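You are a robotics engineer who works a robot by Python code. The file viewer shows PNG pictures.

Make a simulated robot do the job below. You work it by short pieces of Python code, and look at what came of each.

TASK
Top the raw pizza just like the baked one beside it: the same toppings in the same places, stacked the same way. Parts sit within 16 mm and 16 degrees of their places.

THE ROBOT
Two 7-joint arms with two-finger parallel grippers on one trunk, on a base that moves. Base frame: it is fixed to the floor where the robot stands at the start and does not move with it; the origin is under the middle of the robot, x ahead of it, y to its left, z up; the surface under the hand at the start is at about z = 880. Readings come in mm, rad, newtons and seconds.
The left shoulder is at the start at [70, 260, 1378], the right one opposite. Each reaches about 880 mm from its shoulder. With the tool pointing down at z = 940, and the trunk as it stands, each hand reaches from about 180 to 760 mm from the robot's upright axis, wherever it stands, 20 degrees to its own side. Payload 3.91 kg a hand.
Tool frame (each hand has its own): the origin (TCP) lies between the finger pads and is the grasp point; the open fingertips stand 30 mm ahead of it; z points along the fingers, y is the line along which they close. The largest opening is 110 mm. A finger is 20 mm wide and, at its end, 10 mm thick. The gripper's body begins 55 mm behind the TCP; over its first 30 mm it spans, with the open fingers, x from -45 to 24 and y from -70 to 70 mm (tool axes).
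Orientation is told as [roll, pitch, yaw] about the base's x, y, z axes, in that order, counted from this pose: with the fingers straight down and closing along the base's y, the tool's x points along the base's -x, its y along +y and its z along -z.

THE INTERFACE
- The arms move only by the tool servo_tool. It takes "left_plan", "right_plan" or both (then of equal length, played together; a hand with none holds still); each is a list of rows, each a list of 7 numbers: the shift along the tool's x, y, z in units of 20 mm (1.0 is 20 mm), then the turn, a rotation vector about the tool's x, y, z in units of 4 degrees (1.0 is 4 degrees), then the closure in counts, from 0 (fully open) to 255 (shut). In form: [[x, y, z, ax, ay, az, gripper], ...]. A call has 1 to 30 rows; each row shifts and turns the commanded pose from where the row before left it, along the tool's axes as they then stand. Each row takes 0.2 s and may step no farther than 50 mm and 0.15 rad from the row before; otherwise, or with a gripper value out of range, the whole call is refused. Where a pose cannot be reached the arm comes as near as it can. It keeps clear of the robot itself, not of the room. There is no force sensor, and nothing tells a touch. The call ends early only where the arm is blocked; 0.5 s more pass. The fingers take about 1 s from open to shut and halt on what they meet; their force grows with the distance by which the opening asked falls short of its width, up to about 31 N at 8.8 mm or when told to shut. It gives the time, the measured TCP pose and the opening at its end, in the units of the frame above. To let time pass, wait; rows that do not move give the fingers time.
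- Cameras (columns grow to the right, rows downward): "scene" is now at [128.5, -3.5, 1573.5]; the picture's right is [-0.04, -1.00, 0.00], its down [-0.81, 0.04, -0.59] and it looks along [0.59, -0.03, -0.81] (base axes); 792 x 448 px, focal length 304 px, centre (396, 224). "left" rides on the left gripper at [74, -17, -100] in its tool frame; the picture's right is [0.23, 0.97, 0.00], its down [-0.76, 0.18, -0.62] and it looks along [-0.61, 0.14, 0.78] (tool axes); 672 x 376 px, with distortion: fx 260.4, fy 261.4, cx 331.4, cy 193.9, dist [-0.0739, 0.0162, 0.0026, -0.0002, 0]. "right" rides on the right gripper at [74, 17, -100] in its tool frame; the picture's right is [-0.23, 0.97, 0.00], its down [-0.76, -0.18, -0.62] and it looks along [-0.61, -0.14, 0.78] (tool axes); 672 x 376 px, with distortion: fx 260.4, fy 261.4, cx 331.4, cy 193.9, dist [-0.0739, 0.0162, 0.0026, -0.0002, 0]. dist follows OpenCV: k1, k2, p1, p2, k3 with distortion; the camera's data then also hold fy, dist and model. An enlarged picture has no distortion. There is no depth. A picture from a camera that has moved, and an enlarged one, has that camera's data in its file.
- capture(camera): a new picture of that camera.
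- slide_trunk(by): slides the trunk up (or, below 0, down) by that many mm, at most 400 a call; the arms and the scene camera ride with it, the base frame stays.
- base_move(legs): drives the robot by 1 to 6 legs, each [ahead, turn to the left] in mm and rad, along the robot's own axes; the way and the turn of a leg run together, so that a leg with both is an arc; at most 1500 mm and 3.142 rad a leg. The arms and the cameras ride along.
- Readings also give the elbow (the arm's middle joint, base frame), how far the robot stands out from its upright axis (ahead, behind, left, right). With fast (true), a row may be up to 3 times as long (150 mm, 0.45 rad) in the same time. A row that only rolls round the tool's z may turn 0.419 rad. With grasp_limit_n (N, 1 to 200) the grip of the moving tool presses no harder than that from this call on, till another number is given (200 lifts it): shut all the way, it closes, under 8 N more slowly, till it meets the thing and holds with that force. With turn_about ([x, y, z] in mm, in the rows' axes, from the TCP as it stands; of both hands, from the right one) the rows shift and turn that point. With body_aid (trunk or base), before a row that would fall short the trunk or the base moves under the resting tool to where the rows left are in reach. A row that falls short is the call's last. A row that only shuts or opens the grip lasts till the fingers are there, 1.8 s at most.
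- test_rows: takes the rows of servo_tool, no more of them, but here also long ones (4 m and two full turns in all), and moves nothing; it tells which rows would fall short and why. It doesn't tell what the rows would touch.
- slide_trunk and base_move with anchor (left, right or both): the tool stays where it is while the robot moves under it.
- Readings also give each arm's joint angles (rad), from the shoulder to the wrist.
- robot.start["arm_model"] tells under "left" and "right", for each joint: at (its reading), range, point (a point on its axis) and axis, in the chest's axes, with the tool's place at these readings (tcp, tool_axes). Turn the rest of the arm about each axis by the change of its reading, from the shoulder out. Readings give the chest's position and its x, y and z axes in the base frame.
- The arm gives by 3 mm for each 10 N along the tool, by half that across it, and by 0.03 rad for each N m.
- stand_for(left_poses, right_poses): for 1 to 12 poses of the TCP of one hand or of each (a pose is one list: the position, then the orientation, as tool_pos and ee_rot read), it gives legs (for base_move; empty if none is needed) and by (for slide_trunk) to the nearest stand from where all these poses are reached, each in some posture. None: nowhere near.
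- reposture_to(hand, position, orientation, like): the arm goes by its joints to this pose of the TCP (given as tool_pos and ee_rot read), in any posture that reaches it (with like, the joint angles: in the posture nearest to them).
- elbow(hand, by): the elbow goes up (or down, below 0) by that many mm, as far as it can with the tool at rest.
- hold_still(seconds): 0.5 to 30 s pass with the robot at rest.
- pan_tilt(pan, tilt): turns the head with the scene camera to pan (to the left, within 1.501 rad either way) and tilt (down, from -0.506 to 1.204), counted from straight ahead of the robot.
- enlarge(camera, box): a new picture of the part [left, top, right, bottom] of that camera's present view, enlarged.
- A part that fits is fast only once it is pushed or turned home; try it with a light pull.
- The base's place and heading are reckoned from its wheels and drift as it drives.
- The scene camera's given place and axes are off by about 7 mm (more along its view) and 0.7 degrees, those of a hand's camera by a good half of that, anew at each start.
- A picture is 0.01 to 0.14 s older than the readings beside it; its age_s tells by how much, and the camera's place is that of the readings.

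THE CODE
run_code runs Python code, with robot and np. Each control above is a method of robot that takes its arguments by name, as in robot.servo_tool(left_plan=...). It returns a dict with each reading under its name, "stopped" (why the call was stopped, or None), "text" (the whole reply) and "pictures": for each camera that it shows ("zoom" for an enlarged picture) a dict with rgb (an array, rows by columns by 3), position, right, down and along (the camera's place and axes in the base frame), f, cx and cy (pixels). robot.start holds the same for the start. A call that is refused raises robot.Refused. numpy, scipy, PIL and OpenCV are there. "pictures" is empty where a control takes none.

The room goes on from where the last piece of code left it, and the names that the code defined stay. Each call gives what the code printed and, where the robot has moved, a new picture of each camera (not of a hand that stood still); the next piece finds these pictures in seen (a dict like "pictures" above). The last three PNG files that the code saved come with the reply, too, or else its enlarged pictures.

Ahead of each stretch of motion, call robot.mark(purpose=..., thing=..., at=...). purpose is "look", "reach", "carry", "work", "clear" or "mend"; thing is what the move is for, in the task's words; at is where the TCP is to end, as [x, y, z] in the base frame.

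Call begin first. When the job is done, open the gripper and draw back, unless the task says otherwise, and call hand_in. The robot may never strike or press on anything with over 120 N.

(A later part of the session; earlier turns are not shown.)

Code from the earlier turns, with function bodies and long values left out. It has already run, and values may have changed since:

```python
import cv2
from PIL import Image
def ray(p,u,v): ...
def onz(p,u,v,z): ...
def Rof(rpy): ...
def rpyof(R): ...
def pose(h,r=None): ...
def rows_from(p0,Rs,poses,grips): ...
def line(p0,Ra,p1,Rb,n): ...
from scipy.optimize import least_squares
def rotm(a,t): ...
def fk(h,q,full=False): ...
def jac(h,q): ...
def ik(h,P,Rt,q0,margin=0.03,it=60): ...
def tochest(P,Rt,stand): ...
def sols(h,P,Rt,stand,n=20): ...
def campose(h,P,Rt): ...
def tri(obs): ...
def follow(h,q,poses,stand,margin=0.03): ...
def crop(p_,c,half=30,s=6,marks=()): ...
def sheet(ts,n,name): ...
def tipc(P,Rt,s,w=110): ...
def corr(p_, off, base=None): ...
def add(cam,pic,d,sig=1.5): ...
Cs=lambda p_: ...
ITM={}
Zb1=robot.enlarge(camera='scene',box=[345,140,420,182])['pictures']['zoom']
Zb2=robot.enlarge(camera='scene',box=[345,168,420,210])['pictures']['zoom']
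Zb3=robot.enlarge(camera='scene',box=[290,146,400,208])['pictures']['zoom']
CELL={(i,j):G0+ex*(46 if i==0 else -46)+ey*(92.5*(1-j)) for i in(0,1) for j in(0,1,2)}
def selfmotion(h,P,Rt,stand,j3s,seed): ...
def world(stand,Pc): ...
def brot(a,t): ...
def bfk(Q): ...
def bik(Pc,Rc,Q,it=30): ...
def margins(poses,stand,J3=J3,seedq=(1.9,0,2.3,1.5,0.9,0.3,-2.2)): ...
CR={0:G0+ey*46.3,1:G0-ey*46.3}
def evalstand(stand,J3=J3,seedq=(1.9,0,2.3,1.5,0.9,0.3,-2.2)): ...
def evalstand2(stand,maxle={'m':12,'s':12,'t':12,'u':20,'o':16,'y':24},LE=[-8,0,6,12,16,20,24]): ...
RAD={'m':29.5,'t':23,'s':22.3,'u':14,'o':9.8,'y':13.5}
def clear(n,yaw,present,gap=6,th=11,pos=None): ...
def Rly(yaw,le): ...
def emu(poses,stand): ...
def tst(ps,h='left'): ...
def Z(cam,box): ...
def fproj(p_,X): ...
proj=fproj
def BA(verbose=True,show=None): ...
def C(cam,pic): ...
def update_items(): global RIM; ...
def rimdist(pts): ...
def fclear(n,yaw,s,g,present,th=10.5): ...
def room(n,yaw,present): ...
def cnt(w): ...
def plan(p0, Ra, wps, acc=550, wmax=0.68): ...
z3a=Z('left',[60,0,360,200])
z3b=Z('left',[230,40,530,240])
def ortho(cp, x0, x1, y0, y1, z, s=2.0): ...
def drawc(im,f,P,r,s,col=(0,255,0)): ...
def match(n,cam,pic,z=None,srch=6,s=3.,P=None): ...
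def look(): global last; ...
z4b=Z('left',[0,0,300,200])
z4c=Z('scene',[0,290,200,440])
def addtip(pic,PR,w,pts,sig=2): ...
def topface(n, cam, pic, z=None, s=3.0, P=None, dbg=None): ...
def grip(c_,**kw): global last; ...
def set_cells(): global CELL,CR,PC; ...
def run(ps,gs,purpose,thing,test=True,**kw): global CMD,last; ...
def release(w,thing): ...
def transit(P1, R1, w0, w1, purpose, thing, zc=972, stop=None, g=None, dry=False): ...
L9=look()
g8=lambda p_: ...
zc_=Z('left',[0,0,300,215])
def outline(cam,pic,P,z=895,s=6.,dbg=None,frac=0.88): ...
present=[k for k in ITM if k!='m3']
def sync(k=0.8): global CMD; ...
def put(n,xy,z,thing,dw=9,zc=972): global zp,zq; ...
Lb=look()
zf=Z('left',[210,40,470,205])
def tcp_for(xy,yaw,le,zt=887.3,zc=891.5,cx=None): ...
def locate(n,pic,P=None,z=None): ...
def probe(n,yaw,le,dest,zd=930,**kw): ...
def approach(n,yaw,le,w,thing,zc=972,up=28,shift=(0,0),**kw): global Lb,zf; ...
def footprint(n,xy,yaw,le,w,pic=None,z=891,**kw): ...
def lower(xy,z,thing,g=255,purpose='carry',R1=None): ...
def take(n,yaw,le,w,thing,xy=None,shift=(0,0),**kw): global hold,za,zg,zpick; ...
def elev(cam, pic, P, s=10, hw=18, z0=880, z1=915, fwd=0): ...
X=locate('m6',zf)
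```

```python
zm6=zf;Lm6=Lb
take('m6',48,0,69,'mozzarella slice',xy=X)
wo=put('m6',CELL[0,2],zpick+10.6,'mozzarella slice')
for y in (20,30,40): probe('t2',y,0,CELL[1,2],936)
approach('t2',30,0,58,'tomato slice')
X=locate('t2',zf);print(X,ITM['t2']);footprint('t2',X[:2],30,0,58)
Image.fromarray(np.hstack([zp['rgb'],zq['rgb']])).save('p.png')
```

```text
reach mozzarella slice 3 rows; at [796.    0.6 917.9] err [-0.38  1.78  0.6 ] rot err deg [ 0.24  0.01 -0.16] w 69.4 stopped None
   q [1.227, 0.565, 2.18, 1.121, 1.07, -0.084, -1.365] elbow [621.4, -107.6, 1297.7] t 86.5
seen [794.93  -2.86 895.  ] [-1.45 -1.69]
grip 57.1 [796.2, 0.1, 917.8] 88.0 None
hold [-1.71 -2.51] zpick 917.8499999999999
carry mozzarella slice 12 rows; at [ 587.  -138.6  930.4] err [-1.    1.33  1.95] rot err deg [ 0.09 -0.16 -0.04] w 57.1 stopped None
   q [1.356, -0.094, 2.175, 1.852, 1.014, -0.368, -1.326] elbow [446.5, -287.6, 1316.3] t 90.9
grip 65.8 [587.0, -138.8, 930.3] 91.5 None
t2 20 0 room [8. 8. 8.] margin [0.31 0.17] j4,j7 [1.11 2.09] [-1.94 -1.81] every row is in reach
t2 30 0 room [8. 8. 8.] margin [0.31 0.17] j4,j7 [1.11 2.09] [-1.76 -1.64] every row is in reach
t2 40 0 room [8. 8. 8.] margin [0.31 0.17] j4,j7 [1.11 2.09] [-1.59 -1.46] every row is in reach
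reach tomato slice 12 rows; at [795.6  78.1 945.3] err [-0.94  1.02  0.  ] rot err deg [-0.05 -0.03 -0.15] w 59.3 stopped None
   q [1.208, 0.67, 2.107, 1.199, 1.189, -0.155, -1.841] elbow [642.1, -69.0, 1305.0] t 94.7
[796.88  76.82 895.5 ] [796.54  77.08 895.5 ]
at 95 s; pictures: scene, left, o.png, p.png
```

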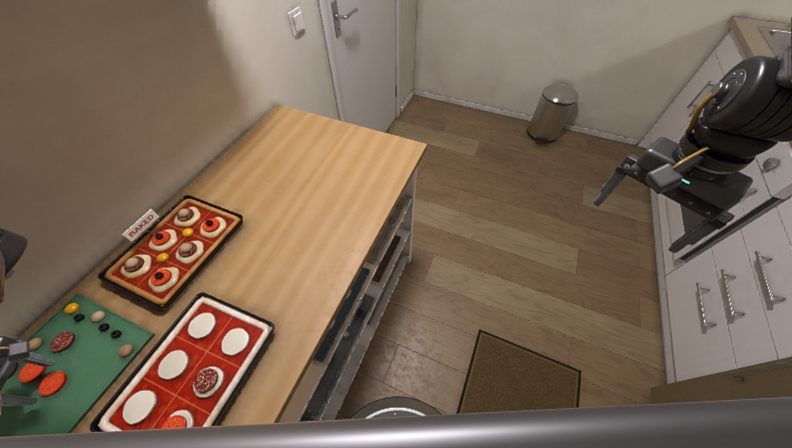

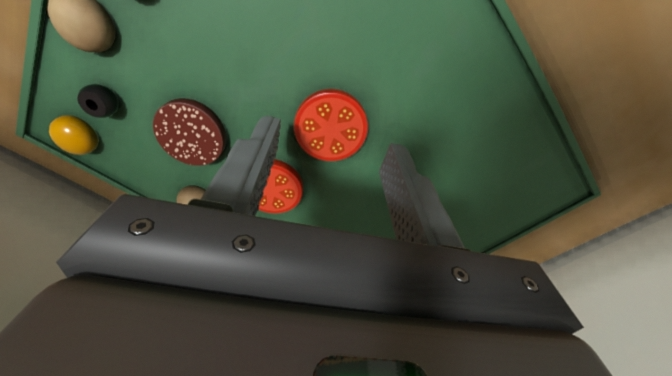

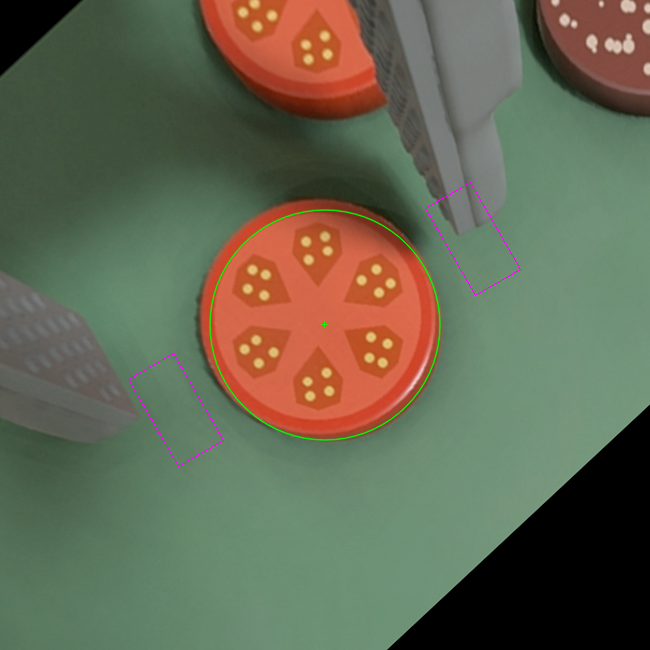

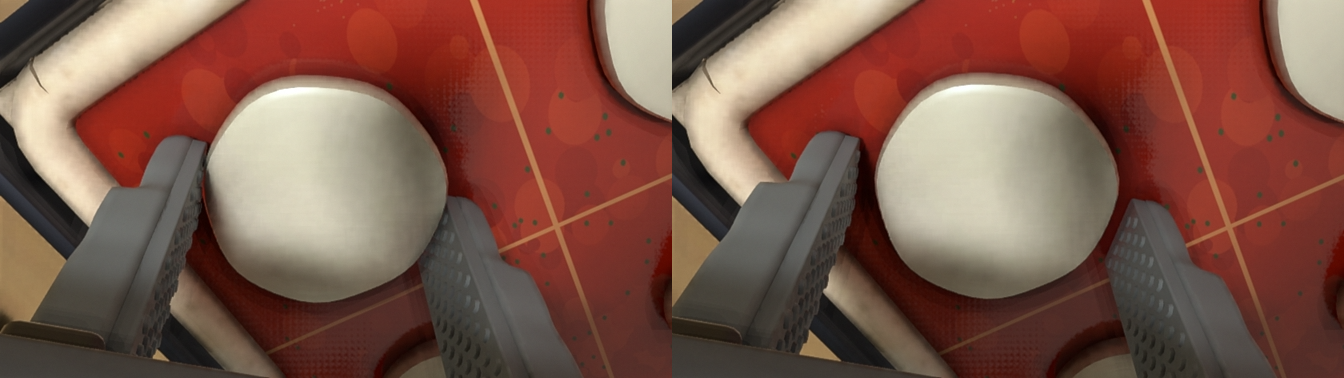

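```python
take('t2',30,0,59,'tomato slice',xy=X)
wo=put('t2',CELL[1,2],zpick+18.6,'tomato slice')
print(locate('t2',zq,CELL[1,2],913),CELL[1,2])
for y,le in ((10,6),(15,8),(20,6)): probe('t1',y,le,CELL[0,1],936)
approach('t1',12,6,59,'tomato slice')
X=locate('t1',zf);print(X,ITM['t1']);footprint('t1',X[:2],12,6,59)
def survey(z=905.5,r=28.5):
    zz=Z('scene',[80,285,290,435])
    im,f,g=ortho(C('scene',zz),420,660,-215,105,z,3)
    for k in CELL: drawc(im,f,CELL[k],r,3)
    for k in CR: drawc(im,f,CR[k],13.5,3)
    Image.fromarray(im).save('s.png')
survey()
```

```text
reach tomato slice 3 rows; at [797.1  76.8 918.2] err [ 0.22 -0.02  0.9 ] rot err deg [-0.02 -0.08 -0.15] w 59.3 stopped None
   q [1.14, 0.679, 2.173, 1.105, 1.14, -0.157, -1.777] elbow [635.6, -59.9, 1285.6] t 95.7
seen [796.63  77.5  895.5 ] [-0.25  0.68]
grip 44.6 [797.0, 76.5, 918.2] 97.3 None
hold [-0.09  0.34] zpick 918.2
carry tomato slice 15 rows; at [ 492.4 -145.8  937.1] err [ 0.98 -0.62  0.3 ] rot err deg [-0.02 -0.08 -0.09] w 44.7 stopped None
   q [1.323, -0.342, 2.178, 2.08, 1.049, -0.529, -1.593] elbow [358.3, -308.0, 1309.2] t 100.7
grip 53.8 [492.4, -146.1, 937.0] 101.5 None
[ 494.27 -145.94  913.  ] [ 491.33 -144.84]
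t1 10 6 room [4. 8. 4.] margin [0.4  0.37] j4,j7 [0.84 2.05] [-1.92 -2.22] every row is in reach
t1 15 8 room [4. 8. 4.] margin [0.42 0.34] j4,j7 [0.89 2.06] [-1.86 -2.08] every row is in reach
t1 20 6 room [4.2 8.  4.5] margin [0.4  0.36] j4,j7 [0.83 2.04] [-1.74 -2.02] every row is in reach
reach tomato slice 14 rows; at [859.8  77.7 945.2] err [ 0.78  1.05 -0.98] rot err deg [-0.01  0.04 -0.08] w 59.2 stopped None
   q [1.155, 0.74, 2.086, 0.923, 1.114, -0.148, -1.95] elbow [648.4, -44.0, 1297.2] t 104.8
[862.31  76.56 895.5 ] [861.76  77.24 895.5 ]
at 105 s; pictures: scene, left, o.png, s.png
```

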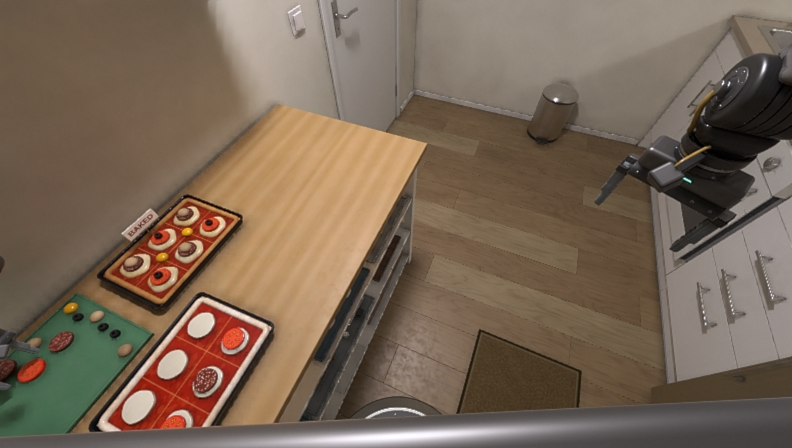

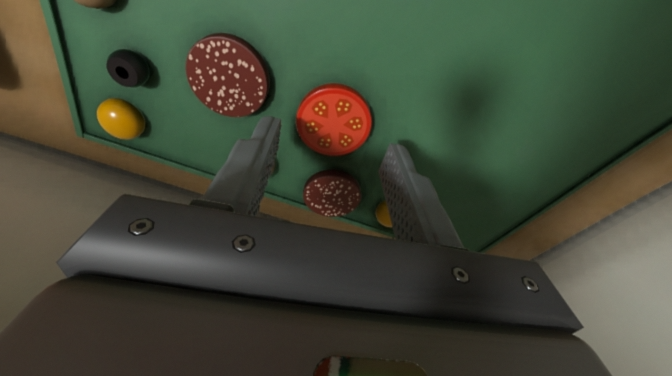

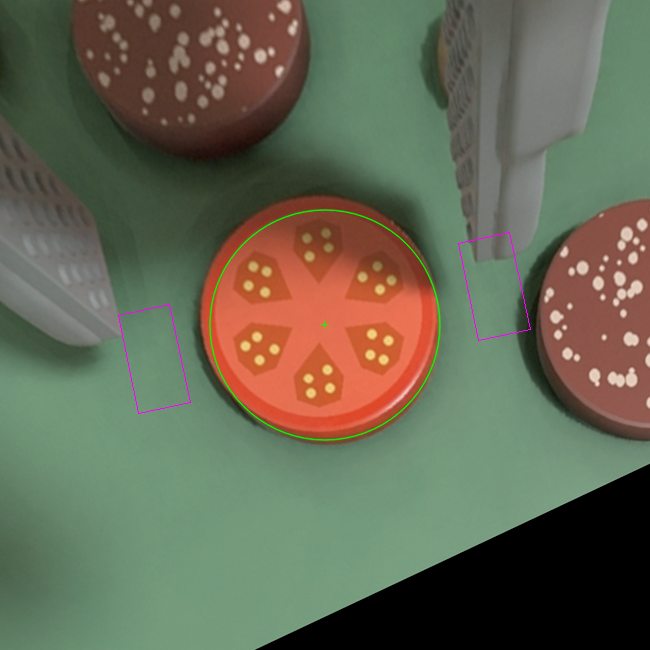

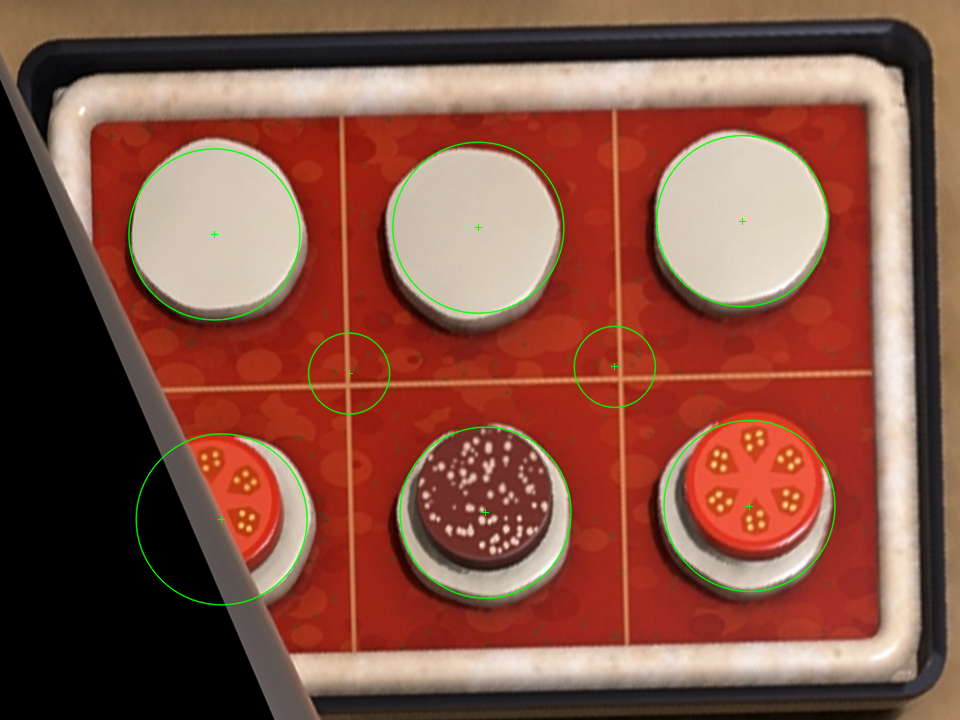

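```python
take('t1',12,6,55,'tomato slice',xy=X,shift=(0,0.3))
wo=put('t1',CELL[0,1]+[-1,0.5],zpick+18.6,'tomato slice')
print(locate('t1',zq,CELL[0,1],913),CELL[0,1])
for y,le in ((0,5),(15,5),(25,5)): probe('s2',y,le,CELL[0,2],936)
approach('s2',12,5,57,'salami slice')
X=locate('s2',zf);print(X,ITM['s2']);footprint('s2',X[:2],12,5,57)
Image.fromarray(np.hstack([zp['rgb'],zq['rgb']])).save('p.png')
```

```text
reach tomato slice 3 rows; at [860.3  75.4 919.8] err [ 0.74 -0.88  1.62] rot err deg [ 0.02 -0.07 -0.08] w 55.7 stopped None
   q [1.084, 0.75, 2.152, 0.829, 1.065, -0.14, -1.888] elbow [644.1, -31.6, 1276.5] t 105.8
seen [861.64  77.19 895.5 ] [-0.67  0.62]
grip 44.7 [860.0, 75.4, 919.8] 107.2 None
hold [1.78 0.99] zpick 919.8
carry tomato slice 13 rows; at [580.5 -54.8 936.7] err [-0.78  0.15 -1.7 ] rot err deg [ 0.16 -0.22 -0.07] w 44.7 stopped None
   q [1.23, -0.059, 2.096, 2.053, 1.133, -0.613, -2.173] elbow [454.6, -266.9, 1273.9] t 110.3
grip 53.1 [581.0, -54.8, 936.5] 110.9 None
weak match 0.39222792
[584.83 -55.95 913.  ] [584.07 -54.46]
s2 0 5 room [5.5 8.  5.5] margin [0.41 0.27] j4,j7 [0.82 1.93] [-2.02 -2.16] every row is in reach
s2 15 5 room [6. 8. 6.] margin [0.42 0.27] j4,j7 [0.81 1.92] [-1.75 -1.88] every row is in reach
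s2 25 5 room [5.6 8.  6. ] margin [0.42 0.27] j4,j7 [0.8  1.91] [-1.57 -1.7 ] every row is in reach
reach salami slice 11 rows; at [859.8  10.7 945.5] err [ 1.12 -0.79 -0.56] rot err deg [-0.1  -0.06 -0.04] w 56.5 stopped None
   q [1.203, 0.651, 2.068, 0.897, 1.098, -0.089, -1.84] elbow [637.3, -75.0, 1302.4] t 113.6
[860.01  11.99 895.5 ] [860.95  11.97 895.5 ]
at 114 s; pictures: scene, left, o.png, p.png
```

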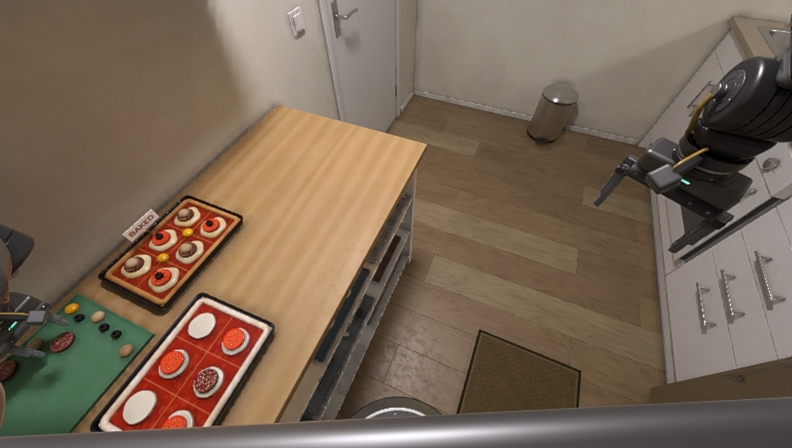

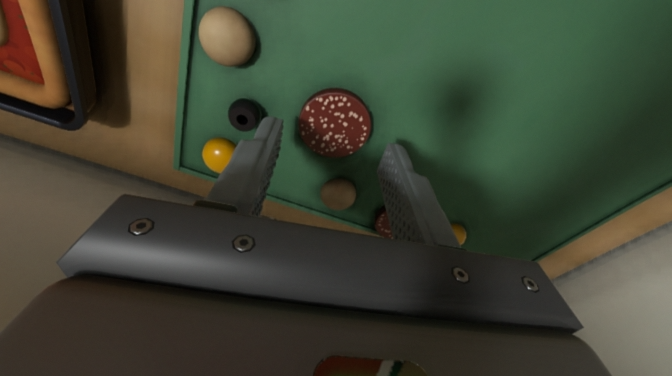

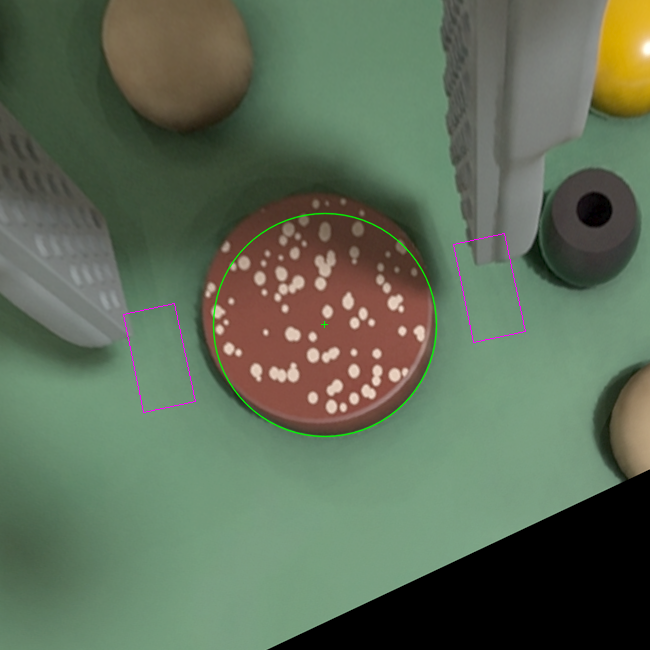

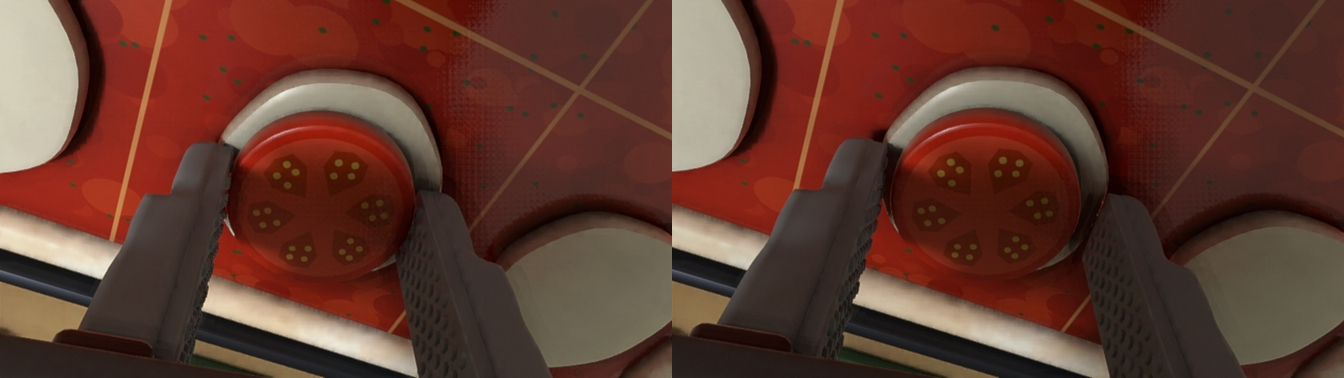

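```python
zs2h=zf;Ls2=Lb
take('s2',12,5,56.5,'salami slice',xy=X,shift=(0,0.3))
wo=put('s2',CELL[0,2],zpick+18.4,'salami slice')
print(locate('s2',zq,CELL[0,2],913),CELL[0,2])
def seg(kind,I):
    I=cv2.GaussianBlur(I.astype(np.float32),(0,0),0.8);R_,G_,B_=I[...,0],I[...,1],I[...,2]
    if kind=='y': m=(R_>G_*1.02)&(B_<0.45*R_)|((R_>215)&(G_>170))
    elif kind=='u': m=(R_>G_*1.04)&(R_<1.6*G_)&(R_>35)
    else: m=(R_>G_*0.86)&(G_<75)&(R_<1.5*G_+6)
    return m.astype(np.uint8)
def contour(n,cam,pic,P=None,up=1):
    cp=C(cam,pic);P=ITM[n] if P is None else P;c_=proj(cp,P)
    m=seg(n[0],cp['rgb']);m=cv2.morphologyEx(m,cv2.MORPH_OPEN,np.ones((3,3)))
    cs=cv2.findContours(m,cv2.RETR_EXTERNAL,cv2.CHAIN_APPROX_NONE)[0]
    k=max(cs,key=lambda k:cv2.pointPolygonTest(k,(float(c_[0]),float(c_[1])),True))
    return cp,k[:,0].astype(float)
def rays(cp,uv):
    if cp.get('dist') is not None:
        K=np.array([[cp['f'],0,cp['cx']],[0,cp['fy'],cp['cy']],[0,0,1.]]);xy=cv2.undistortPoints(uv[:,None],K,np.array(cp['dist'],float))[:,0]
    else: xy=(uv-[cp['cx'],cp['cy']])/cp['f']
    d=cp['along']+xy[:,:1]*cp['right']+xy[:,1:]*cp['down'];return d/np.linalg.norm(d,axis=1)[:,None]
def hull(n,views):
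    # largest round body inside all outlines: radius at each height about the best upright axis
    data=[]
    for cam,pic in views:
        cp,k=contour(n,cam,pic);data.append((cp['position'],rays(cp,k)))
    def res(x):
        r=[]
        for o,d in data:
            S=np.array([1,1,x[3]/x[4]]);dd=d*S;dd/=np.linalg.norm(dd,axis=1)[:,None]
            r.append((np.linalg.norm(np.cross((x[:3]-o)*S,dd),axis=1)-x[3])*np.sqrt(100/len(d)))
        return np.concatenate(r)
    s=least_squares(res,[*ITM[n][:2],896,RAD[n[0]],10],loss='soft_l1',f_scale=0.4);x=s.x
    print(n,'ellipsoid',x,'rms',np.sqrt(np.mean(res(x)**2)).round(2))
    zs=np.arange(886,914,2.)
    print('   z',zs)
    for o,d in data:
        print('    ',np.array([np.linalg.norm((o+d*((z-o[2])/d[:,2])[:,None])[:,:2]-x[:2],axis=1).min() for z in zs]).round(1))
    return x
e=hull('y1',[('scene',Zb3),('left',z4b),('left',zc_),('left',L9)])
e=hull('y2',[('scene',Zb1),('scene',z4c),('left',Lm6)])
e=hull('u2',[('scene',Zb1),('scene',z4c),('left',Lm6),('left',Ls2)])
e=hull('u3',[('scene',Zb2),('scene',z4c),('left',z3a),('left',z3b)])
e=hull('o2',[('scene',Zb2),('scene',z4c),('left',Lm6)])
e=hull('o1',[('scene',Zb1),('scene',z4c),('left',Lm6),('left',zs2h)])
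```

```text
reach salami slice 3 rows; at [859.   12.2 919.5] err [1.26 0.39 1.44] rot err deg [ 0.01 -0.04 -0.03] w 56.4 stopped None
   q [1.131, 0.667, 2.128, 0.805, 1.056, -0.084, -1.785] elbow [636.0, -62.2, 1282.5] t 114.5
seen [861.06  11.54 895.5 ] [ 1.04 -0.46]
grip 43.7 [858.7, 12.4, 919.6] 115.9 None
hold [2.07 0.49] zpick 919.55
carry salami slice 14 rows; at [ 583.7 -144.   938.5] err [-0.52 -1.08  0.55] rot err deg [ 0.01 -0.04 -0.03] w 43.6 stopped None
   q [1.3, -0.213, 2.07, 1.906, 1.028, -0.456, -1.861] elbow [404.3, -295.9, 1302.8] t 119.1
grip 52.6 [583.5, -143.9, 938.3] 119.7 None
[ 587.1  -140.79  913.  ] [ 586.3  -142.43]
y1 ellipsoid [918.17 157.24 890.22  13.66   9.5 ] rms 0.39
   z [886. 888. 890. 892. 894. 896. 898. 900. 902. 904. 906. 908. 910. 912.]
     [11.9 12.7 12.9 12.6 11.9 10.5  8.1  5.7  3.3  1.   1.   3.4  5.9  8.3]
     [11.5 12.7 12.9 12.  11.1  9.7  7.9  5.8  3.1  0.4  2.3  5.1  7.9 10.8]
     [12.7 13.1 13.  12.6 11.6 10.   7.8  5.6  3.4  1.2  1.   3.2  5.4  7.7]
     [10.9 12.3 13.3 13.2 12.5 11.6 10.1  8.3  6.6  4.8  3.1  1.4  0.3  1.9]
y2 ellipsoid [925.48 -48.38 885.93  13.72   9.4 ] rms 0.55
   z [886. 888. 890. 892. 894. 896. 898. 900. 902. 904. 906. 908. 910. 912.]
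     [13.  12.3 11.2  9.4  7.1  4.7  2.3  0.1  2.5  4.9  7.3  9.6 12.  14.4]
     [12.5 12.1 11.5 10.1  7.8  5.5  3.2  1.3  1.1  3.4  5.8  8.2 10.6 13. ]
     [13.6 13.2 12.5 11.4  9.6  7.5  5.3  3.2  1.   0.8  3.   5.3  7.5  9.8]
u2 ellipsoid [839.6  -59.22 893.55  13.64   8.72] rms 0.66
   z [886. 888. 890. 892. 894. 896. 898. 900. 902. 904. 906. 908. 910. 912.]
     [ 8.2  9.9 11.7 13.4 13.3 12.8 11.4  9.3  7.1  5.   3.   0.9  1.3  3.5]
     [ 7.5  9.6 11.4 12.8 13.2 12.6 11.4  9.6  7.4  5.3  3.2  1.   1.2  3.4]
     [ 8.8  9.6 10.3 11.  11.6 12.2 12.1 11.2 10.4  9.4  8.4  7.3  6.3  5.2]
     [12.  12.6 13.1 13.1 12.4 11.6 10.7  9.7  8.7  7.7  6.6  5.6  4.5  3.5]
u3 ellipsoid [710.44 -31.14 893.29  13.62   8.43] rms 0.25
   z [886. 888. 890. 892. 894. 896. 898. 900. 902. 904. 906. 908. 910. 912.]
     [ 8.7 10.3 11.9 13.2 13.3 12.7 11.2  9.5  7.7  5.9  4.2  2.4  0.6  1.2]
     [ 8.2  9.7 10.9 12.2 13.4 12.5 11.2  9.6  8.   6.3  4.5  2.8  1.1  0.7]
     [10.7 11.5 12.3 13.  13.1 12.4 11.6 10.6  9.5  8.5  7.4  6.4  5.4  4.3]
     [10.8 11.6 12.4 13.2 13.1 12.4 11.6 10.6  9.5  8.5  7.4  6.4  5.3  4.3]
o2 ellipsoid [804.19 -47.54 893.65   8.95   7.18] rms 0.63
   z [886. 888. 890. 892. 894. 896. 898. 900. 902. 904. 906. 908. 910. 912.]
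     [2.5 4.5 6.5 8.5 8.5 7.8 6.9 4.9 2.9 1.2 0.9 2.9 4.9 7. ]
     [2.7 4.7 6.5 8.3 8.  7.6 6.7 4.8 2.8 0.7 0.9 2.8 4.8 6.9]
     [6.3 6.6 7.  7.2 7.5 7.5 6.8 6.1 5.5 4.8 4.1 3.5 2.8 2.2]
o1 ellipsoid [877.93 -40.9  896.36   8.19   7.89] rms 0.75
   z [886. 888. 890. 892. 894. 896. 898. 900. 902. 904. 906. 908. 910. 912.]
     [0.5 2.5 4.6 6.6 8.1 8.1 7.7 7.3 5.2 2.9 0.9 1.2 3.5 5.8]
     [0.5 2.2 4.2 6.3 7.6 7.7 7.7 6.7 5.  2.8 0.9 1.1 3.4 5.7]
     [0.3 1.4 2.6 4.  5.2 5.9 6.2 6.4 6.2 5.3 3.8 2.1 0.5 0.9]
     [3.5 4.6 5.6 6.5 7.4 7.7 7.7 6.5 5.1 3.7 2.3 0.9 0.4 1.8]
at 120 s; pictures: scene, left, 327_zoom.png, 330_zoom.png, 332_zoom.png
```

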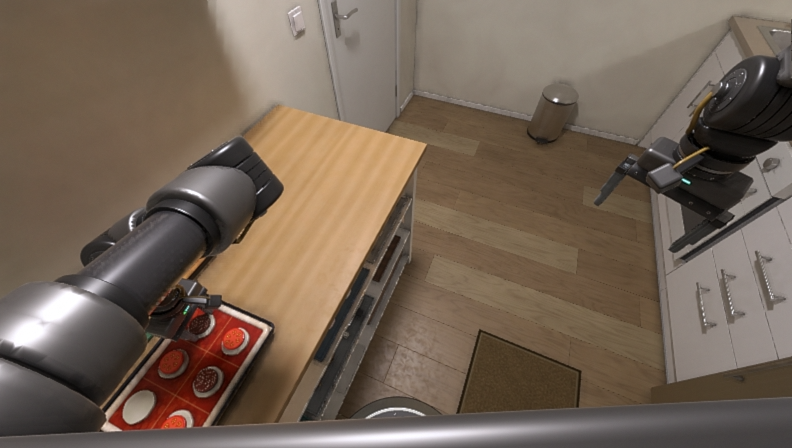

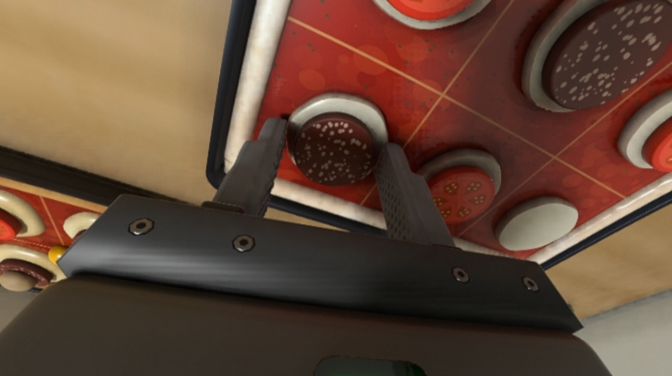

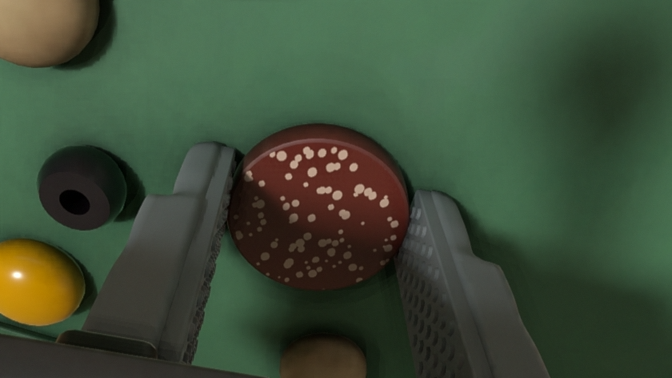

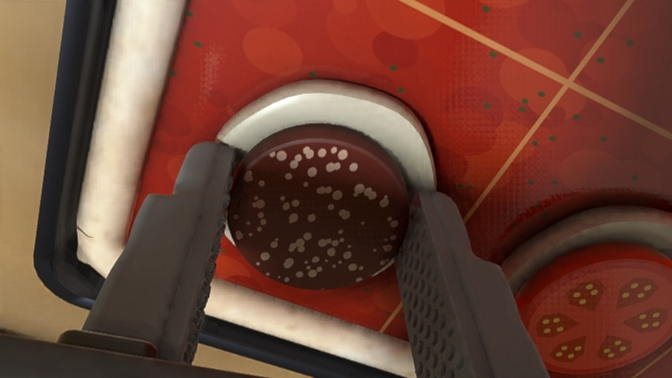

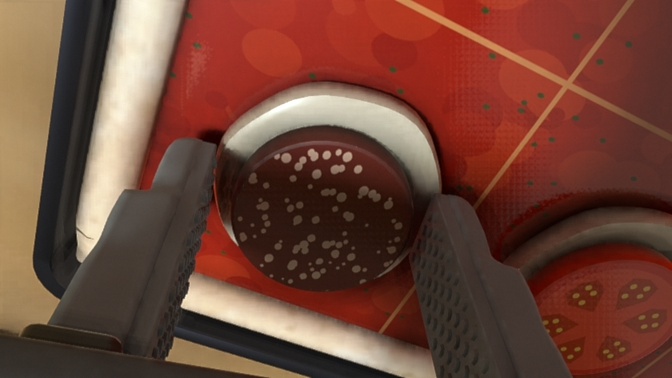

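```python
SH={'y':(13.65,9.4,892.),'u':(13.6,8.5,893.3)}
RAD.update(y=13.6,u=13.6,o=9.3,m=28.5,t=22.7,s=22.2)
def domefit(n,cam,pic,P,dz=0):
    a_,c_,zc=SH[n[0]];zc+=dz;cp,k=contour(n,cam,pic,np.r_[P[:2],zc]);d=rays(cp,k);o=cp['position'];S=np.array([1,1,a_/c_]);dd=d*S;dd/=np.linalg.norm(dd,axis=1)[:,None]
    f=lambda x:np.linalg.norm(np.cross((np.r_[x,zc]-o)*S,dd),axis=1)-a_
    s=least_squares(f,np.array(P[:2],float),loss='cauchy',f_scale=0.5);r=np.median(abs(f(s.x)))
    if r>0.8: print('weak dome fit',r)
    return np.r_[s.x,zc]
def holefit(cam,pic,P,z=902):
    h=11;s=8.;I,f,g=ortho(C(cam,pic),P[0]-h-7,P[0]+h+7,P[1]-h-7,P[1]+h+7,z,s);G=np.log(I[...,0].astype(np.float32)+8)
    yy,xx=np.mgrid[-48:49,-48:49];r=np.hypot(xx,yy)/s;K=((r<2.7)/(r<2.7).sum()-((r>3.6)&(r<5.6))/((r>3.6)&(r<5.6)).sum()).astype(np.float32)
    M=cv2.filter2D(G,-1,K);m=int(10*s);sub=M[m:-m,m:-m];j,i=np.unravel_index(sub.argmin(),sub.shape)
    if sub.min()>-0.25: print('weak hole',sub.min())
    return g(i+m,j+m)
def locate(n,pic,P=None,z=None,cam='left'):
    P=ITM[n] if P is None else P
    if n[0]=='m': return outline(cam,pic,P,z=z or 895)[0]
    if n[0] in 'yu': return domefit(n,cam,pic,P,z or 0)
    if n[0]=='o': return holefit(cam,pic,P,902+(z or 0))
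    X,sc,uv=match(n,cam,pic,P=P,z=z,srch=9)
    if sc<0.5: print('weak match',sc)
    return X
for n,vs in {'y1':[('scene',Zb3),('left',z4b),('left',zc_),('left',L9)],'y2':[('scene',Zb1),('scene',z4c),('left',Lm6)],'u1':[('scene',Zb1),('scene',z4c),('left',zs2h)],'u2':[('scene',Zb1),('scene',z4c),('left',Lm6),('left',Ls2)],'u3':[('scene',Zb2),('scene',z4c),('left',z3a)],'o1':[('scene',Zb1),('scene',z4c),('left',zs2h),('left',zg)],'o2':[('scene',Zb2),('scene',z4c),('left',Lm6)],'o3':[('scene',Zb2),('scene',z4c),('left',Lm6)]}.items():
    Xs=np.array([locate(n,pic,cam=cam)[:2] for cam,pic in vs]);print(n,ITM[n][:2],Xs.round(1).tolist());ITM[n][:2]=np.median(Xs,0)
print(present)
for y,le in ((0,14),(10,14),(20,14),(10,12),(10,18)): probe('y1',y,le,CR[0],cx=4.5)
for y,le in ((0,14),(8,14),(8,12)): probe('s1',y,le,CELL[0,0],938)
```

```text
y1 [908.38 155.52] [[916.1, 157.1], [916.0, 156.5], [915.6, 157.9], [917.7, 157.3]]
y2 [909.38 -47.54] [[917.5, -48.2], [918.6, -48.4], [920.5, -49.3]]
u1 [913.28  40.39] [[914.0, 40.6], [914.4, 40.5], [913.7, 40.8]]
u2 [838.58 -59.1 ] [[839.7, -59.1], [840.2, -59.2], [841.6, -60.1], [838.7, -58.9]]
u3 [709.19 -31.11] [[710.3, -31.1], [710.7, -31.3], [710.4, -31.0]]
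o1 [877.11 -40.32] [[875.9, -40.6], [876.6, -40.9], [875.8, -40.8], [876.8, -41.5]]
o2 [800.84 -47.6 ] [[799.8, -47.9], [800.6, -48.0], [803.1, -49.0]]
o3 [760.92 -47.8 ] [[760.0, -48.1], [760.9, -48.4], [763.1, -49.4]]
['s1', 'y1', 'y2', 'u1', 'u2', 'u3', 'o1', 'o2', 'o3']
y1 0 14 room [4. 8. 4.] margin [0.17 0.27] j4,j7 [0.52 2.23] [-1.33 -2.46] every row is in reach
y1 10 14 room [4. 8. 4.] margin [0.15 0.27] j4,j7 [0.5  2.23] [-1.18 -2.19] every row is in reach
y1 20 14 room [3.3 8.  3.5] margin [0.13 0.27] j4,j7 [0.48 2.22] [-1.72 -1.94] every row is in reach
y1 10 12 room [4. 8. 4.] margin [0.01 0.27] j4,j7 [0.36 2.22] [-1.14 -2.25] every row is in reach
y1 10 18 room [4. 8. 4.] margin [0.35 0.21] j4,j7 [0.7  2.25] [-1.21 -1.97] every row is in reach
s1 0 14 room [4. 4. 8.] margin [0.22 0.27] j4,j7 [0.57 2.17] [-2.03 -2.79] every row is in reach
s1 8 14 room [4. 4. 6.] margin [0.24 0.27] j4,j7 [0.59 2.17] [-1.9  -2.56] every row is in reach
s1 8 12 room [4. 4. 6.] margin [0.1  0.27] j4,j7 [0.45 2.16] [-1.89 -2.59] every row is in reach
at 120 s; pictures: scene
```

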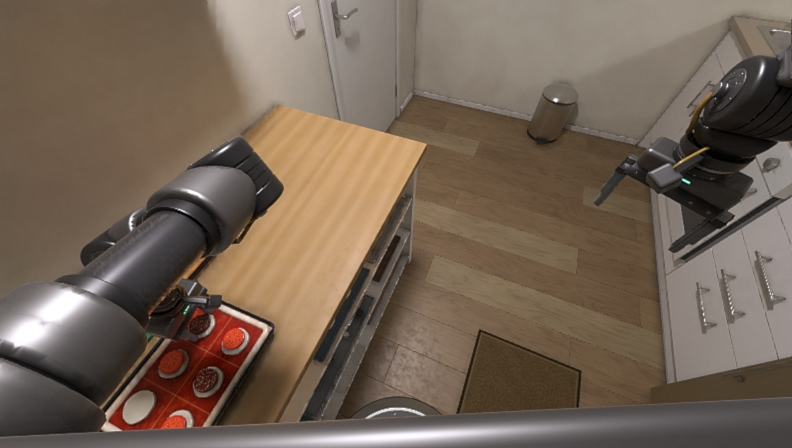

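```python
ITM['s1'][:2]=[917.6,102.1]
approach('s1',3,14,54,'salami slice')
X=locate('s1',zf);print(X,ITM['s1']);footprint('s1',X[:2],3,14,54)
```

```text
reach salami slice 14 rows; at [913.5 100.6 945.7] err [-0.9  -1.33 -1.13] rot err deg [0.11 0.03 0.12] w 54.4 stopped None
   q [1.038, 0.829, 2.079, 0.688, 1.007, -0.239, -1.934] elbow [651.3, 3.6, 1283.8] t 122.9
[918.33 100.71 895.5 ] [917.6 102.1 895.5]
at 123 s; pictures: scene, left, o.png
```

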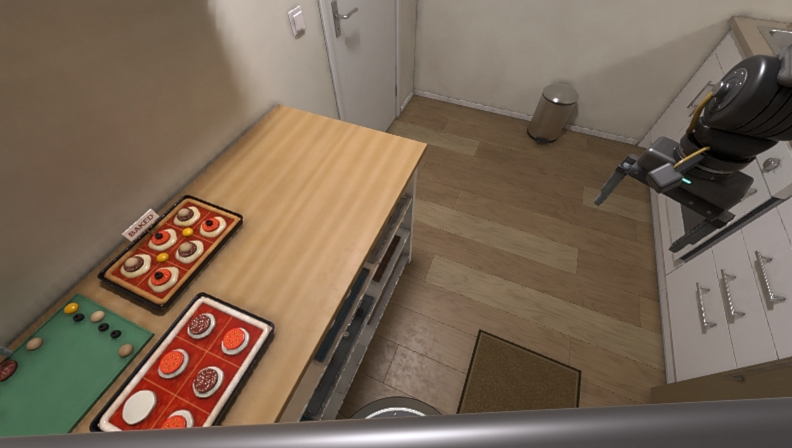

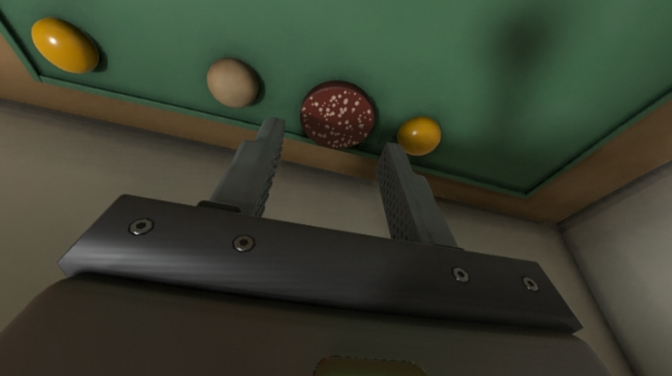

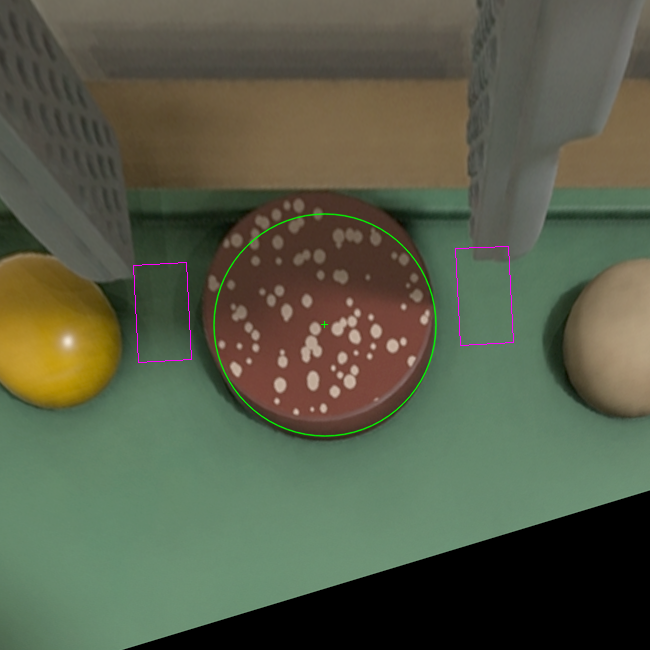

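```python
take('s1',3,14,54,'salami slice',xy=X,shift=(0,0.5))
```

```text
reach salami slice 3 rows; at [914.4 103.3 920.3] err [-0.72  2.26  1.47] rot err deg [0.11 0.03 0.12] w 54.2 stopped None
   q [0.937, 0.862, 2.161, 0.532, 0.951, -0.202, -1.845] elbow [648.8, 25.2, 1265.6] t 123.9
seen [917.9  101.76 895.5 ] [-0.43  1.06]
grip 44.2 [914.9, 102.3, 919.4] 125.1 None
hold [ 3.25 -1.1 ] zpick 919.8499999999999
at 125 s; pictures: scene, left, 350_zoom.png, 352_zoom.png
```

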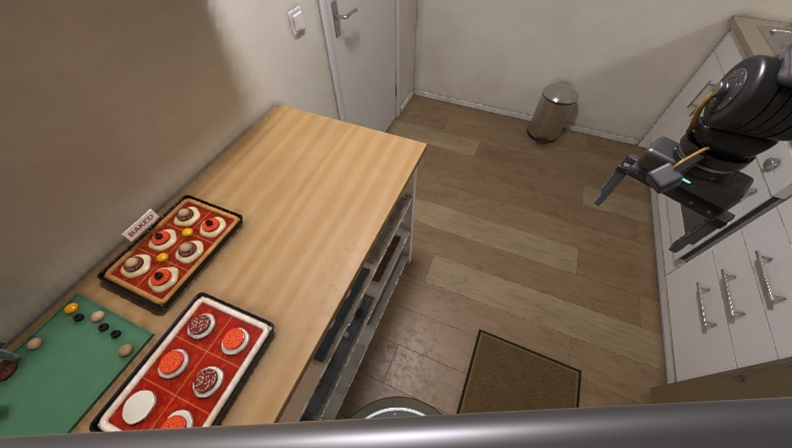

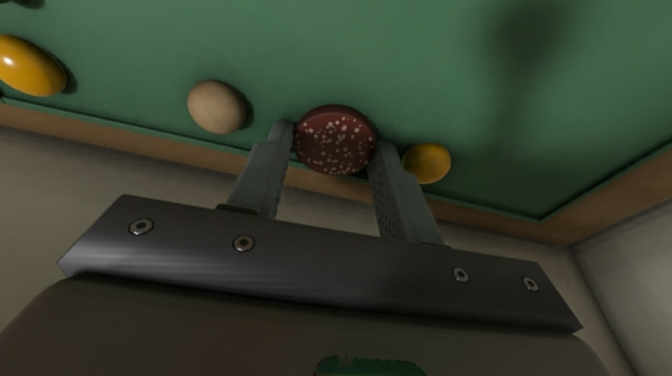

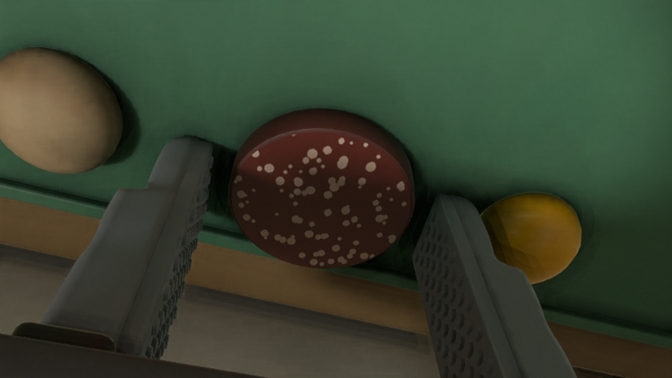

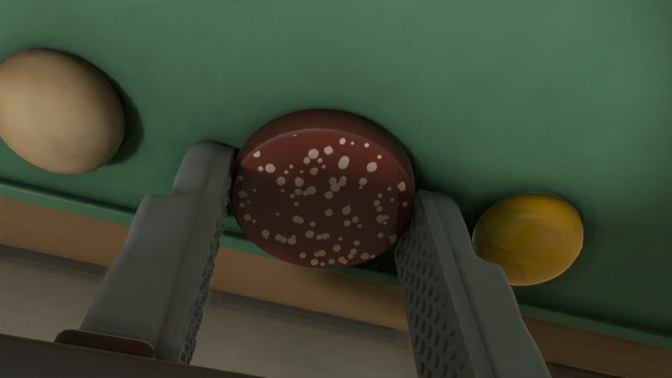

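```python
wo=put('s1',CELL[0,0]+[0.5,0],zpick+18.5,'salami slice')
print(locate('s1',zq,CELL[0,0],913),CELL[0,0])
for y in (0,5): probe('u3',y,0,CELL[1,1],943)
approach('u3',2,0,42,'mushroom')
X=locate('u3',zf);print(X,ITM['u3']);footprint('u3',X[:2],2,0,42)
Image.fromarray(np.hstack([zp['rgb'],zq['rgb']])).save('p.png')
```

```text
carry salami slice 14 rows; at [578.9  34.8 938.5] err [-0.19  0.19  0.15] rot err deg [ 0.12 -0.09  0.12] w 44.0 stopped None
   q [1.152, 0.171, 2.243, 2.166, 1.175, -0.895, -2.686] elbow [519.6, -213.6, 1250.7] t 128.5
grip 53.0 [580.7, 35.7, 938.9] 129.1 None
[583.95  33.18 913.  ] [581.84  33.51]
u3 0 0 room [8. 8. 8.] margin [0.38 0.27] j4,j7 [1.53 2.25] [-2.32 -2.55] every row is in reach
u3 5 0 room [6.8 7.  8. ] margin [0.38 0.27] j4,j7 [1.53 2.25] [-2.23 -2.47] every row is in reach
reach mushroom 8 rows; at [710.  -32.4 942.9] err [-0.38 -1.31 -2.4 ] rot err deg [-0.23  0.05 -0.11] w 41.7 stopped None
   q [1.279, 0.302, 2.054, 1.581, 1.183, -0.283, -2.309] elbow [569.4, -192.8, 1300.2] t 131.8
[710.76 -32.23 893.3 ] [710.38 -31.09 894.  ]
at 132 s; pictures: scene, left, o.png, p.png
```

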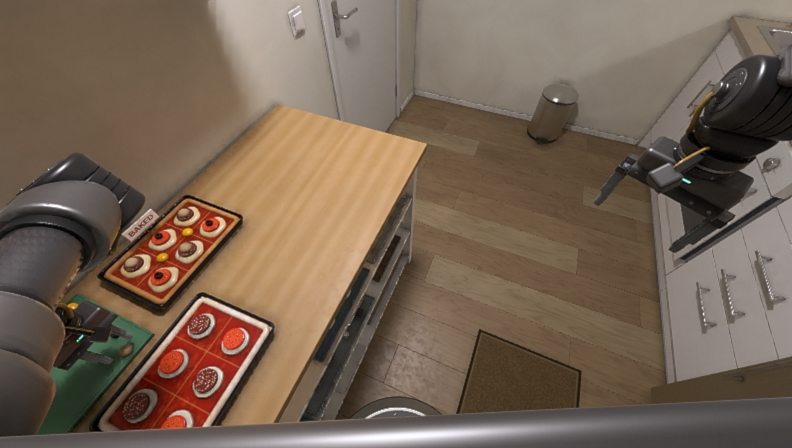

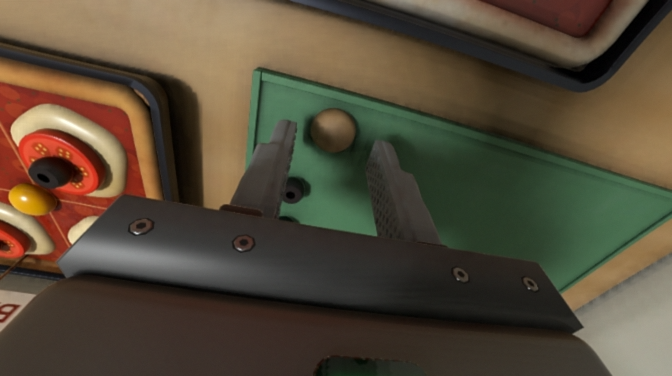

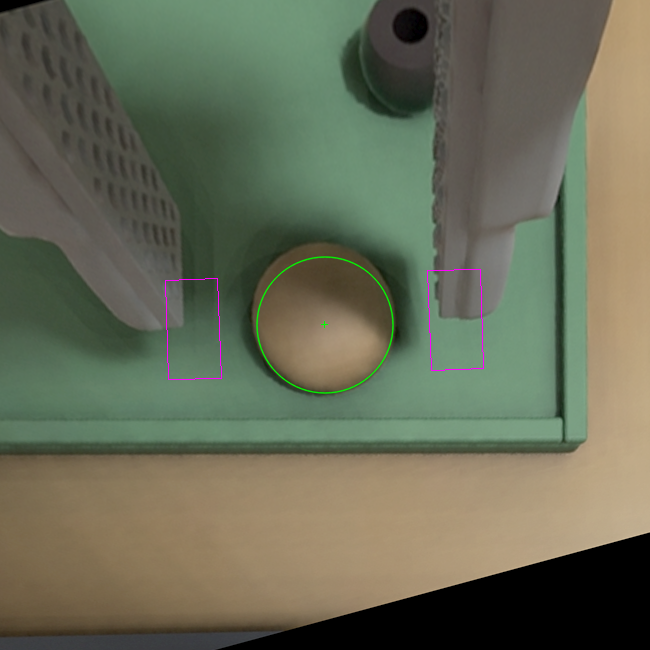

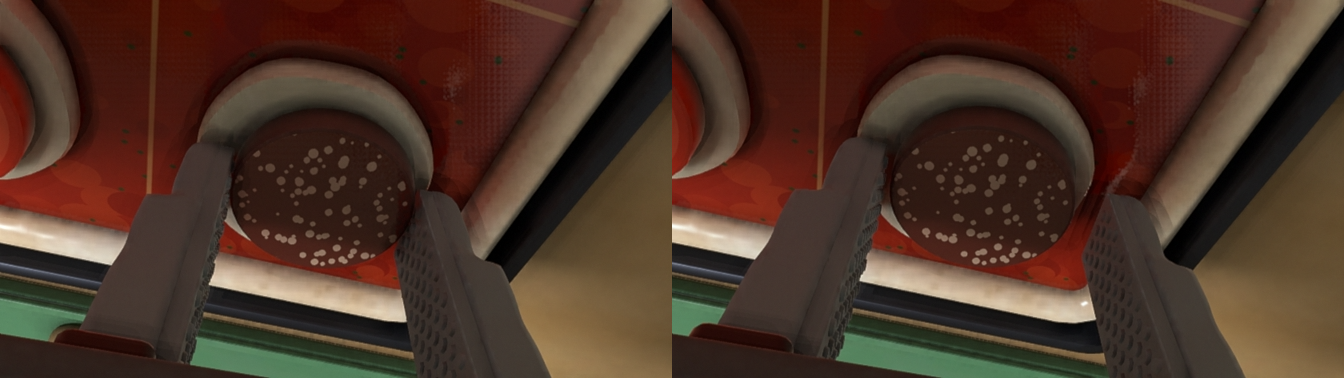

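```python
take('u3',2,0,42,'mushroom',xy=X,zt=888.8,zc=893)
```

```text
reach mushroom 3 rows; at [711.5 -32.1 918.9] err [0.74 0.13 0.1 ] rot err deg [-0.17  0.05  0.06] w 41.7 stopped None
   q [1.23, 0.309, 2.089, 1.51, 1.145, -0.3, -2.251] elbow [563.6, -187.8, 1281.2] t 132.8
seen [709.23 -31.97 893.3 ] [-1.53  0.26]
grip 26.9 [711.8, -32.5, 918.5] 134.3 None
hold [-2.55  0.18] zpick 918.7
at 134 s; pictures: scene, left, 368_zoom.png, 370_zoom.png
```

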